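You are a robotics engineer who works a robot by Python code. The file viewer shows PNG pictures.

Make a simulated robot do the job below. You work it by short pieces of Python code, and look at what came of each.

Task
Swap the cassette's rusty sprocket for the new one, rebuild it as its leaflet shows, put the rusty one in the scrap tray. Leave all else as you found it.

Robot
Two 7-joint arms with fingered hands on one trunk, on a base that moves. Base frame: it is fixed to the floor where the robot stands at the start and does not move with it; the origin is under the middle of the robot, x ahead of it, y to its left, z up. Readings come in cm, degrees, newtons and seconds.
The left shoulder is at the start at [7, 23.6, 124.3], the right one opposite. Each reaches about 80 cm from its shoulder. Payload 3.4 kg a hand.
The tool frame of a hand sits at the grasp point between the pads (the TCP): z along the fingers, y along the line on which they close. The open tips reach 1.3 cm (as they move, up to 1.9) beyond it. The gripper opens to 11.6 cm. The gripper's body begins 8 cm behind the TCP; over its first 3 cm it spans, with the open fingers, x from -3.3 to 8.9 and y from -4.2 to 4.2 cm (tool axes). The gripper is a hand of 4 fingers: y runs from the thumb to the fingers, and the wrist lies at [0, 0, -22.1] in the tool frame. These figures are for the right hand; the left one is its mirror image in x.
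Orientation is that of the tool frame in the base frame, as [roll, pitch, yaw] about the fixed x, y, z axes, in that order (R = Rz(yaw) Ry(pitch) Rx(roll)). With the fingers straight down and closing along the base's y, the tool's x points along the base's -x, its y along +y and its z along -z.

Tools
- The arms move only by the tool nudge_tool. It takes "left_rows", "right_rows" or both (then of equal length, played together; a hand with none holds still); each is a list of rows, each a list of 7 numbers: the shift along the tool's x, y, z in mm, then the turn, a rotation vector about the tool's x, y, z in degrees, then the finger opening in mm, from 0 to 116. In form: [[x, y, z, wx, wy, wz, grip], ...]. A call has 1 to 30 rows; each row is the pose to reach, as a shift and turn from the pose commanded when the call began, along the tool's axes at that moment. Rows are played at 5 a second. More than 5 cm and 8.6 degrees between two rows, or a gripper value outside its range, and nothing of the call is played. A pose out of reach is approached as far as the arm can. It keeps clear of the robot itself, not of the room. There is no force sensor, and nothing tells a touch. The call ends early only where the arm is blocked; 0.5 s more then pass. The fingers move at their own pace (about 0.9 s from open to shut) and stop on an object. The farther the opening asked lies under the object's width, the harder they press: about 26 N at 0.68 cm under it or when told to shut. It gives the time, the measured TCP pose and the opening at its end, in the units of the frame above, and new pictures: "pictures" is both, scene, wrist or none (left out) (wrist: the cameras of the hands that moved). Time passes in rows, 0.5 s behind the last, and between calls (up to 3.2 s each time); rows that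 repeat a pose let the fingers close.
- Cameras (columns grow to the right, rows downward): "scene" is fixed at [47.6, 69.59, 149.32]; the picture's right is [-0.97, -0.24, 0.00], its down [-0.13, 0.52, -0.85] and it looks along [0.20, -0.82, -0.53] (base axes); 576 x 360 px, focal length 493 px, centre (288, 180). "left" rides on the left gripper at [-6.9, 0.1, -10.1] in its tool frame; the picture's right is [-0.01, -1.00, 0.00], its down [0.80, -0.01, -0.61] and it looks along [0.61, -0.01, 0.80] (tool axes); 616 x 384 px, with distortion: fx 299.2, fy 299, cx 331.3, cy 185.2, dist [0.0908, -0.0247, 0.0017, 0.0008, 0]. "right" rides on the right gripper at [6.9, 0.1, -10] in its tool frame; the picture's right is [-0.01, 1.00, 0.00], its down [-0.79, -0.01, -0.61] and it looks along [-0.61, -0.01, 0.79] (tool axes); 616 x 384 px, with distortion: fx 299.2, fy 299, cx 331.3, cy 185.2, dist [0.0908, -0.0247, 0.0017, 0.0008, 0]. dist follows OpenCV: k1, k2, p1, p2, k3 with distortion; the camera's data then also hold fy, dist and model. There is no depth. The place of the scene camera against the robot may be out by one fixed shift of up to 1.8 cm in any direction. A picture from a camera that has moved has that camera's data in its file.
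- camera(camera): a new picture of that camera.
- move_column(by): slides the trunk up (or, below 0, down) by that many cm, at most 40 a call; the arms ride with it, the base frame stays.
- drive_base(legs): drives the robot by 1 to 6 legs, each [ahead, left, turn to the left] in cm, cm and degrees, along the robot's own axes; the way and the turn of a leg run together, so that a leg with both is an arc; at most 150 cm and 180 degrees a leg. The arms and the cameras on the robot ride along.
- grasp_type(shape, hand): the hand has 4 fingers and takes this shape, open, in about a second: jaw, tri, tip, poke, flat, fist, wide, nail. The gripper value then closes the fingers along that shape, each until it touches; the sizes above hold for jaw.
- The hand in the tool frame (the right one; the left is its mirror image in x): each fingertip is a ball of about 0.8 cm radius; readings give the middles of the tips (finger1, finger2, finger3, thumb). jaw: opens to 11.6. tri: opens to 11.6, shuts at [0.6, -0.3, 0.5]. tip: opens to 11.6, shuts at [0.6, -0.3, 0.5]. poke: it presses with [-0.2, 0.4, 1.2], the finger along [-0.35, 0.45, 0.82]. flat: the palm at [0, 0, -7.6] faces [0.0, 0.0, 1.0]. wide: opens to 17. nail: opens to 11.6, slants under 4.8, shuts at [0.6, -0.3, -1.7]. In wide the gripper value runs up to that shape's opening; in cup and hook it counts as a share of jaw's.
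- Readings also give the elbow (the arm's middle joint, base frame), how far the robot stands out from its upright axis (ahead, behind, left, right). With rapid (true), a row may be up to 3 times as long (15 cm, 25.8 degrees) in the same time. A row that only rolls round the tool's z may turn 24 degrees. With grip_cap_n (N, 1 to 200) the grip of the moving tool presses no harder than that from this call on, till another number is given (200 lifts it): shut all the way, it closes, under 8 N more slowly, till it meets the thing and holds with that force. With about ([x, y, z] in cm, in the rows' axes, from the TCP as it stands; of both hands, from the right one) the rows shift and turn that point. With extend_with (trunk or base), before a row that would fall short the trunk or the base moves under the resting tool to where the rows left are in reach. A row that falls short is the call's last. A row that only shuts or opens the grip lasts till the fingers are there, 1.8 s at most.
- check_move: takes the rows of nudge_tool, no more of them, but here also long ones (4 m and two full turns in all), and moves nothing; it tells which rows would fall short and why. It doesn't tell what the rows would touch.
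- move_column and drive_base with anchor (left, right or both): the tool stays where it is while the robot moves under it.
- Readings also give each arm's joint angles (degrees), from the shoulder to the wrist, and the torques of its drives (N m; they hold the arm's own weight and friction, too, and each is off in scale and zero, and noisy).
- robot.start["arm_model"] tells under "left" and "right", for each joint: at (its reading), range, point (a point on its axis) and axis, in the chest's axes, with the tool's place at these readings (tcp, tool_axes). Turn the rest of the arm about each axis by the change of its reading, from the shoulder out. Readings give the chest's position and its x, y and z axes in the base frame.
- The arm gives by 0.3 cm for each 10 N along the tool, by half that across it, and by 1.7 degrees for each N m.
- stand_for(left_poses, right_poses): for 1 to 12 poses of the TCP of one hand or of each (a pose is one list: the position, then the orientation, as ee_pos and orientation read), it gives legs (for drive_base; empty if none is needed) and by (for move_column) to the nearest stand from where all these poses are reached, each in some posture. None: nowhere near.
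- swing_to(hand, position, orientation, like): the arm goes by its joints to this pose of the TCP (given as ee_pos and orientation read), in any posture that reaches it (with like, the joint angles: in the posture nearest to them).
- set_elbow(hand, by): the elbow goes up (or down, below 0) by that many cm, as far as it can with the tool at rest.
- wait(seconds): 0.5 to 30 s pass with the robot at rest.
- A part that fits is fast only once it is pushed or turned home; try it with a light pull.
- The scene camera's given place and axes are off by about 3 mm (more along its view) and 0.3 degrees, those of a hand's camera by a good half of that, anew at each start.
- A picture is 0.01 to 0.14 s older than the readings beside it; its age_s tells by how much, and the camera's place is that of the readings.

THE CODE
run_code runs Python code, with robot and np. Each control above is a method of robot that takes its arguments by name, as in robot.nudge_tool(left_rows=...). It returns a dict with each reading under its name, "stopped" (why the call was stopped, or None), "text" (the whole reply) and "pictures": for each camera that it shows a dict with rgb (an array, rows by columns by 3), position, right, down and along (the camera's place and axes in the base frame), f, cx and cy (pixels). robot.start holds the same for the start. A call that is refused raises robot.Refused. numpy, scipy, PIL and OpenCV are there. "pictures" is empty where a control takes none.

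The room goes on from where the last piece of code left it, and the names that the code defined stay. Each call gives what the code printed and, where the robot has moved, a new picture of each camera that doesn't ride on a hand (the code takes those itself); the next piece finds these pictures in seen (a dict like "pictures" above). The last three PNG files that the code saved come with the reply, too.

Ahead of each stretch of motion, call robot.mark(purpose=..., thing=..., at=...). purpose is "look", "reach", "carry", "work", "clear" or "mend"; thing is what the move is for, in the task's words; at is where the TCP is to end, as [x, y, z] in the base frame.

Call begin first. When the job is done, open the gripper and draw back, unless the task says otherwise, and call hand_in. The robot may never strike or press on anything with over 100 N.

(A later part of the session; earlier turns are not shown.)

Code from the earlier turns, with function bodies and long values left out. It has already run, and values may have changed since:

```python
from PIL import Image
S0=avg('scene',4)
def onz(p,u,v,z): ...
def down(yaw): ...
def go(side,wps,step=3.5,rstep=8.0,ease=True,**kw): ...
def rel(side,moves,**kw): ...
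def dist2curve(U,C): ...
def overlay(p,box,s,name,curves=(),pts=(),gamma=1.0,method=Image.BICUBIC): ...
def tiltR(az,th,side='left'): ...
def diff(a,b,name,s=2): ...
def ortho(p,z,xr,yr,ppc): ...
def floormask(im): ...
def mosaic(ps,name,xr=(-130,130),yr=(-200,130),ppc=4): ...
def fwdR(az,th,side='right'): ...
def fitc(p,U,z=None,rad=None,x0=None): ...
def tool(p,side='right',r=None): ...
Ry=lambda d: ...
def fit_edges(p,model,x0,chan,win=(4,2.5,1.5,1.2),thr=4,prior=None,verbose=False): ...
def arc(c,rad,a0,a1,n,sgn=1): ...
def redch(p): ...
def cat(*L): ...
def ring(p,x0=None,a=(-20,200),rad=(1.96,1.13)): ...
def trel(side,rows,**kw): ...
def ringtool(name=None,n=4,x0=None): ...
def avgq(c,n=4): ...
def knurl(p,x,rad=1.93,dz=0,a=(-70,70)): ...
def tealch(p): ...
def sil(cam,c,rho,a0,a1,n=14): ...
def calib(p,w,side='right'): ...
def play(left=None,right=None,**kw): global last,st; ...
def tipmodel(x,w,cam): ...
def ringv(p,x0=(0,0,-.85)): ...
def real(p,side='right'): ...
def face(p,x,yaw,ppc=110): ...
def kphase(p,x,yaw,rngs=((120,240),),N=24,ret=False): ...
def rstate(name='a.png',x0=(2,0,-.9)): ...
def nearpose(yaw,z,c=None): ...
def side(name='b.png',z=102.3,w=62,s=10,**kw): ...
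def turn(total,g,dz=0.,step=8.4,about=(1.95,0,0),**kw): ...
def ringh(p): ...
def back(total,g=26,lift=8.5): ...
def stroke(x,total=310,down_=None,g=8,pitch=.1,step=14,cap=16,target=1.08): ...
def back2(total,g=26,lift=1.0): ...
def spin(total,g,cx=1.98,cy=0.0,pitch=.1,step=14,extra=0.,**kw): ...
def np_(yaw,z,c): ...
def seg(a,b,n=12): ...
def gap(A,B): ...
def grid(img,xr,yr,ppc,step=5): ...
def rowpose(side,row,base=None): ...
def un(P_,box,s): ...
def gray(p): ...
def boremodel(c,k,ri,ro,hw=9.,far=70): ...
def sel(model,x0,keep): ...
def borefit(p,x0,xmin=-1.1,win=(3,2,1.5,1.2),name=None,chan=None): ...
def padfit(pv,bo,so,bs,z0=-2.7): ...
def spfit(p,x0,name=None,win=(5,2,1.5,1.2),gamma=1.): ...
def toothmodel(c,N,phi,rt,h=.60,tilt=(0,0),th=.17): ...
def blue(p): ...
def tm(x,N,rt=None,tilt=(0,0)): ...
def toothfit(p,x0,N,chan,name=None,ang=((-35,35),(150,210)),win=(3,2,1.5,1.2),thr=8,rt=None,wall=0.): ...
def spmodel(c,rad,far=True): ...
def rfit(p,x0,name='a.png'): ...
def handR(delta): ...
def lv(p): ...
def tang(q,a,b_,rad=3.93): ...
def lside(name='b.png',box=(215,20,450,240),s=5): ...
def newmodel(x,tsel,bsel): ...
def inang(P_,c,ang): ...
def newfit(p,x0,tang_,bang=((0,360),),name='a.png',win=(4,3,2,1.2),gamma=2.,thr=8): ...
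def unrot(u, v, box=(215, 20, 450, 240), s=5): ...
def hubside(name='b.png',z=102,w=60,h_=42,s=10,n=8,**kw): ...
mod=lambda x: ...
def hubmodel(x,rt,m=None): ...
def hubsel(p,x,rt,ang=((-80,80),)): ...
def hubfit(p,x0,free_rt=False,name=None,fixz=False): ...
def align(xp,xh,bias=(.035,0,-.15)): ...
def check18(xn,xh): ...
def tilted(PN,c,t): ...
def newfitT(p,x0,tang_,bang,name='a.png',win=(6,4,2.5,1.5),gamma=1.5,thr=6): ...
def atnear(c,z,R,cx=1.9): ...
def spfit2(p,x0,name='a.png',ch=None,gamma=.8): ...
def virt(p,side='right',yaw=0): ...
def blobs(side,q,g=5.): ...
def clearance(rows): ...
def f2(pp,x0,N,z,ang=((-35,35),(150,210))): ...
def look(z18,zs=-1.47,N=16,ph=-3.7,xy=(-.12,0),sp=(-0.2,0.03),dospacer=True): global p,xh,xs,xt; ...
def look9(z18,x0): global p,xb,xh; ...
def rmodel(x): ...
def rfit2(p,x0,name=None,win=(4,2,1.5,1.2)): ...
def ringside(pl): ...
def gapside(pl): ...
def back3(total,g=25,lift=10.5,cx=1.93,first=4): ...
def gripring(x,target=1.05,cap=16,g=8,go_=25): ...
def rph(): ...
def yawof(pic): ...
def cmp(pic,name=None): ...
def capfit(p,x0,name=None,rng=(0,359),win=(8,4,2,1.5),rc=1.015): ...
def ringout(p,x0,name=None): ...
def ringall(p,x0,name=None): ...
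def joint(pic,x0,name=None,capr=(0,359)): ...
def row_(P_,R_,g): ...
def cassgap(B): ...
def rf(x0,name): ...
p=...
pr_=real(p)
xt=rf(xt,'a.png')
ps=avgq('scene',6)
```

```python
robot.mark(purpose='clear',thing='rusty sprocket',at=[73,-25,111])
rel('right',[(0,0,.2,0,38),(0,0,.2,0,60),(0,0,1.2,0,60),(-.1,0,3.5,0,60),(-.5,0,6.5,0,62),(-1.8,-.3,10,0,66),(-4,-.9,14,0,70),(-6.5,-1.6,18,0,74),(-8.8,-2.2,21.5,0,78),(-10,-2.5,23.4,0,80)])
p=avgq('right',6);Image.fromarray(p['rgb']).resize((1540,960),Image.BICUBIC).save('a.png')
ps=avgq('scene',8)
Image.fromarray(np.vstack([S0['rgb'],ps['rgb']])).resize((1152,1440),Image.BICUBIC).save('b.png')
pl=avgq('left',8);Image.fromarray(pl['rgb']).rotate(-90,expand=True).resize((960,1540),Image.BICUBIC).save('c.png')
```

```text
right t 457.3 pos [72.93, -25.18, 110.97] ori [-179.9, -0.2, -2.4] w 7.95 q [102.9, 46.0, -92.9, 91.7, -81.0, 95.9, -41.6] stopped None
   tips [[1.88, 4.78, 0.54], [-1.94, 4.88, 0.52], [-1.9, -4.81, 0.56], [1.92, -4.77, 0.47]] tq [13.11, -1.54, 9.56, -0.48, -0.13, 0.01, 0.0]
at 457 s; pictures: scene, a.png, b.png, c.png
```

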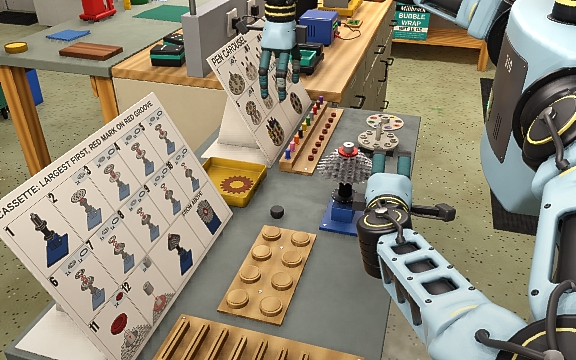

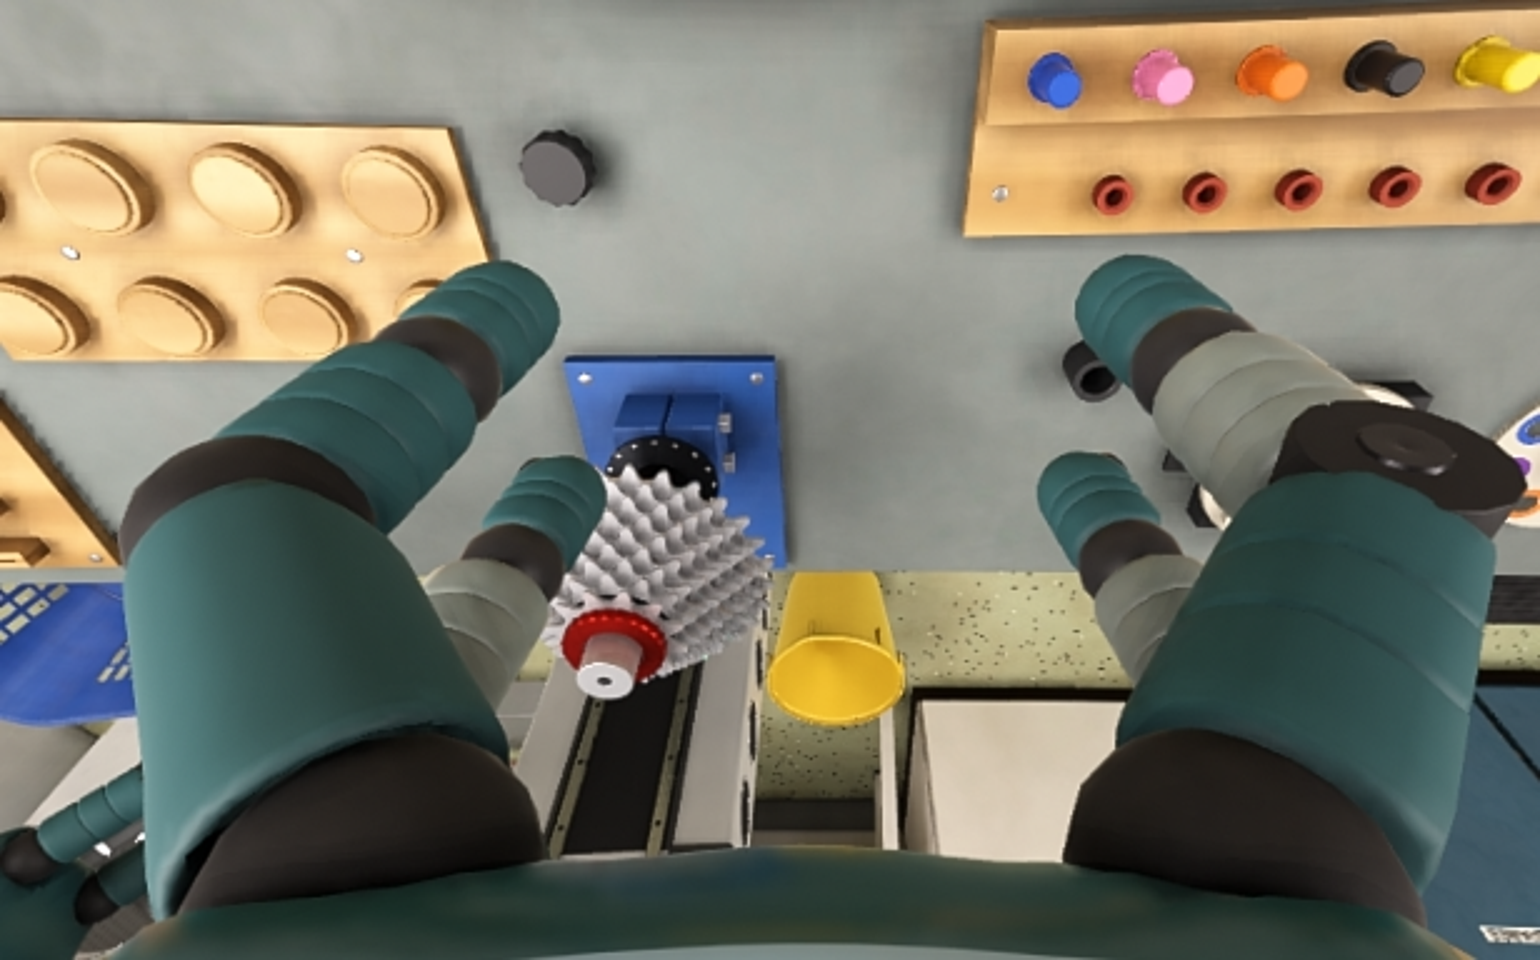

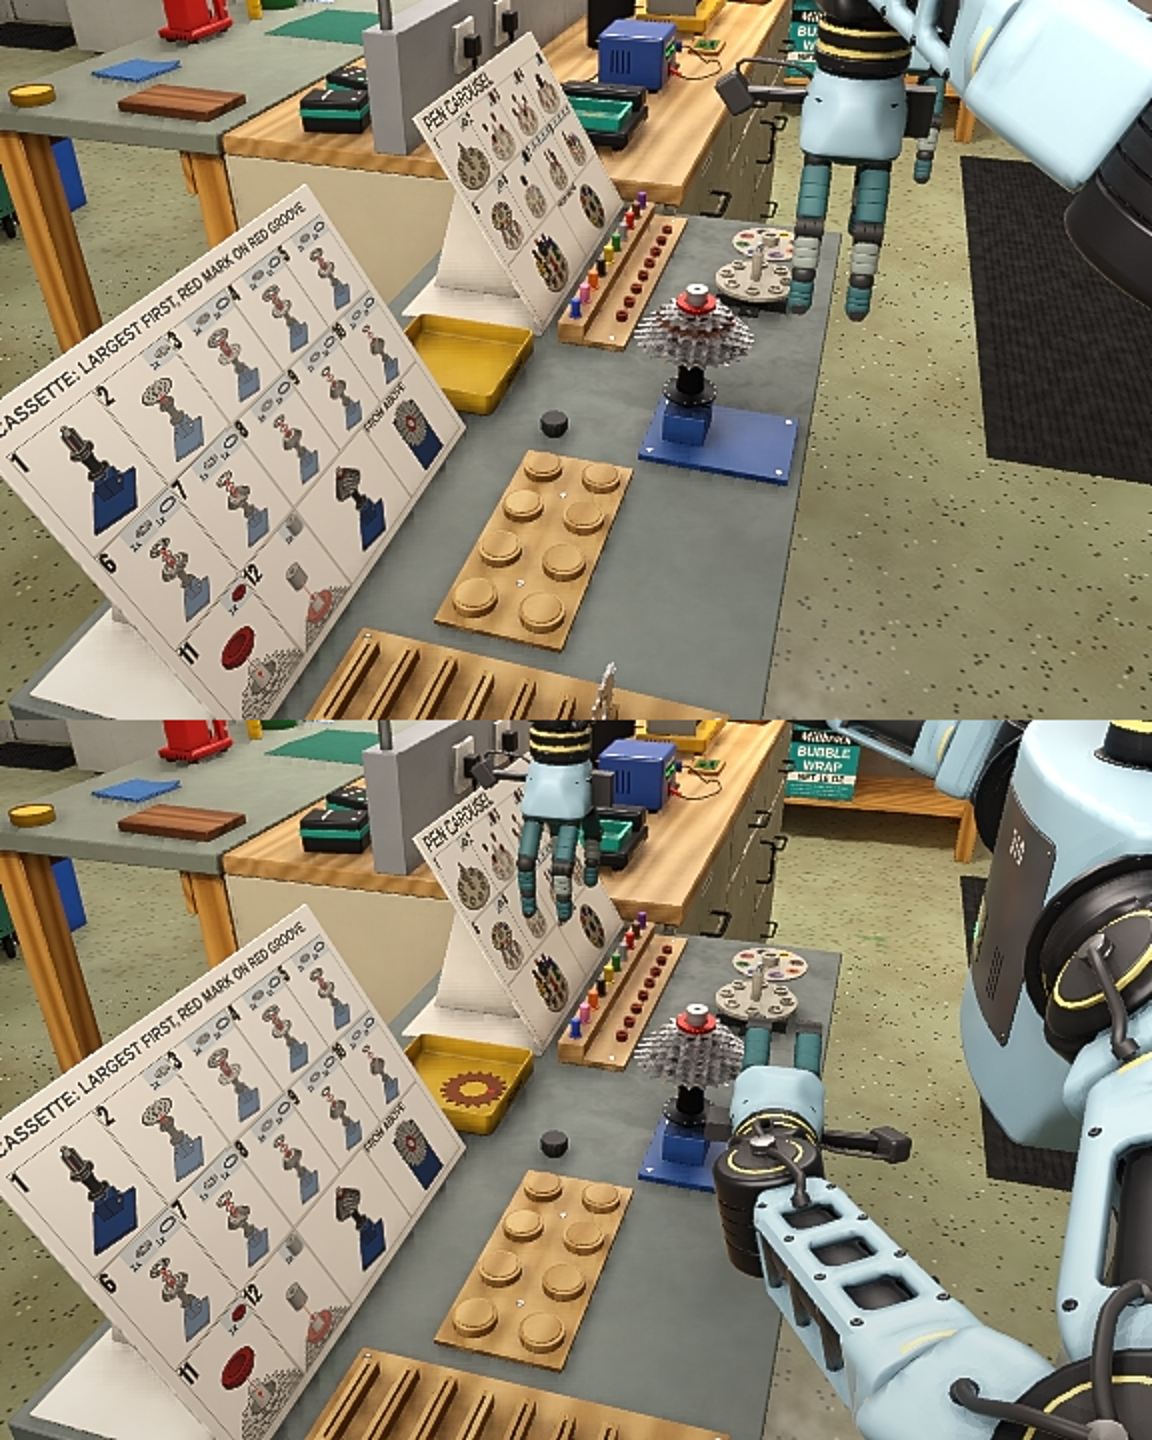

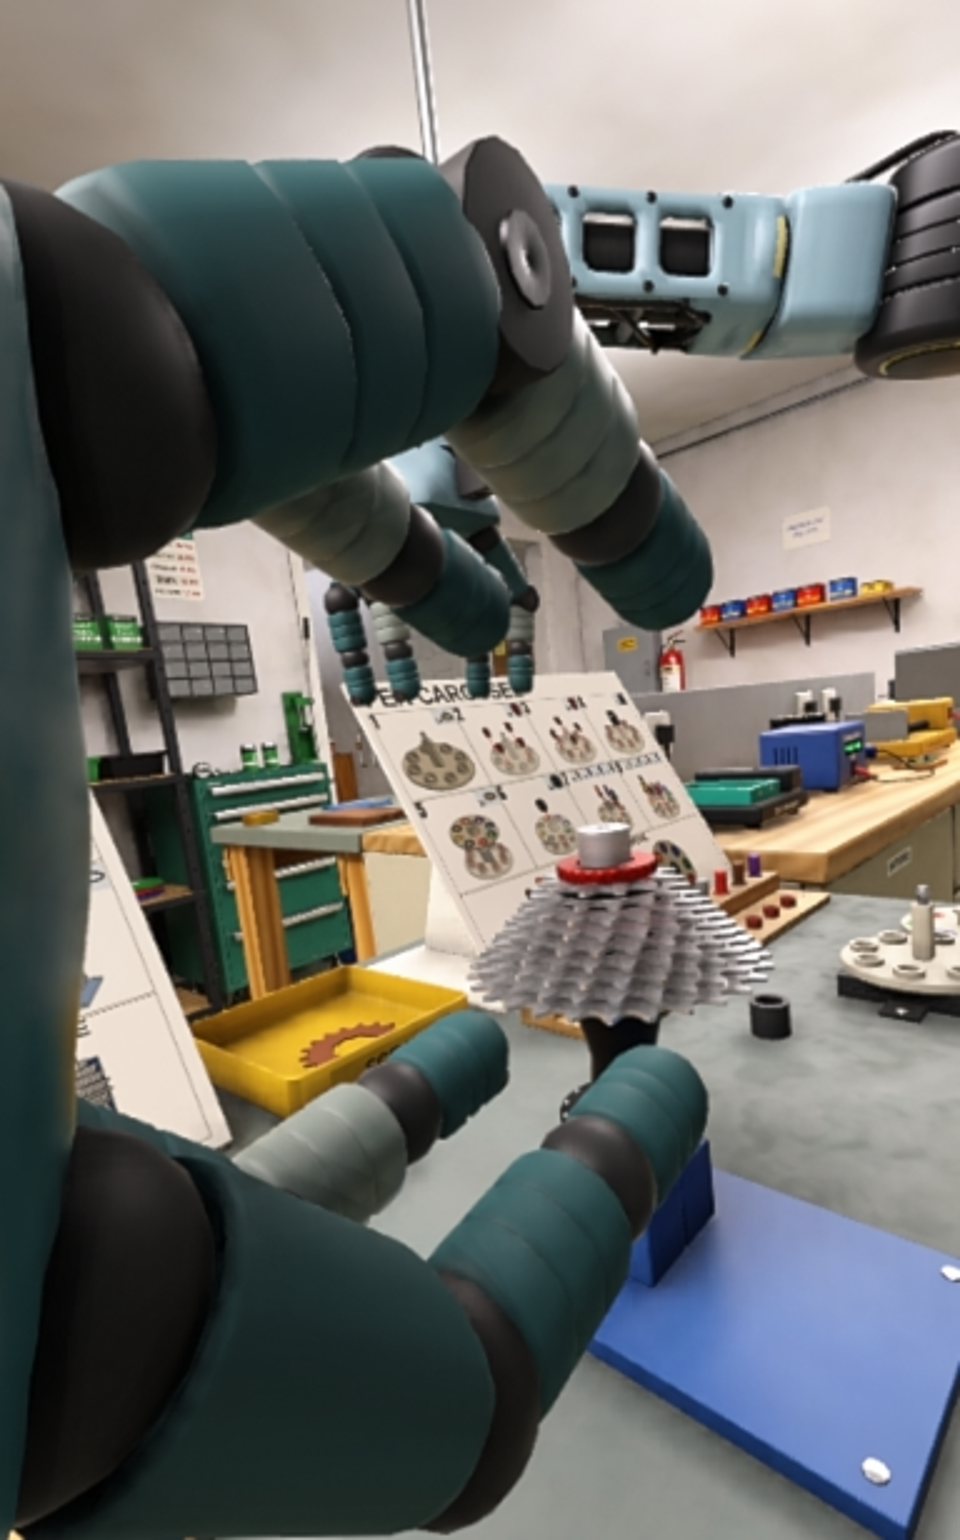

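Request:
hand_in()

```text
Handed in.
```

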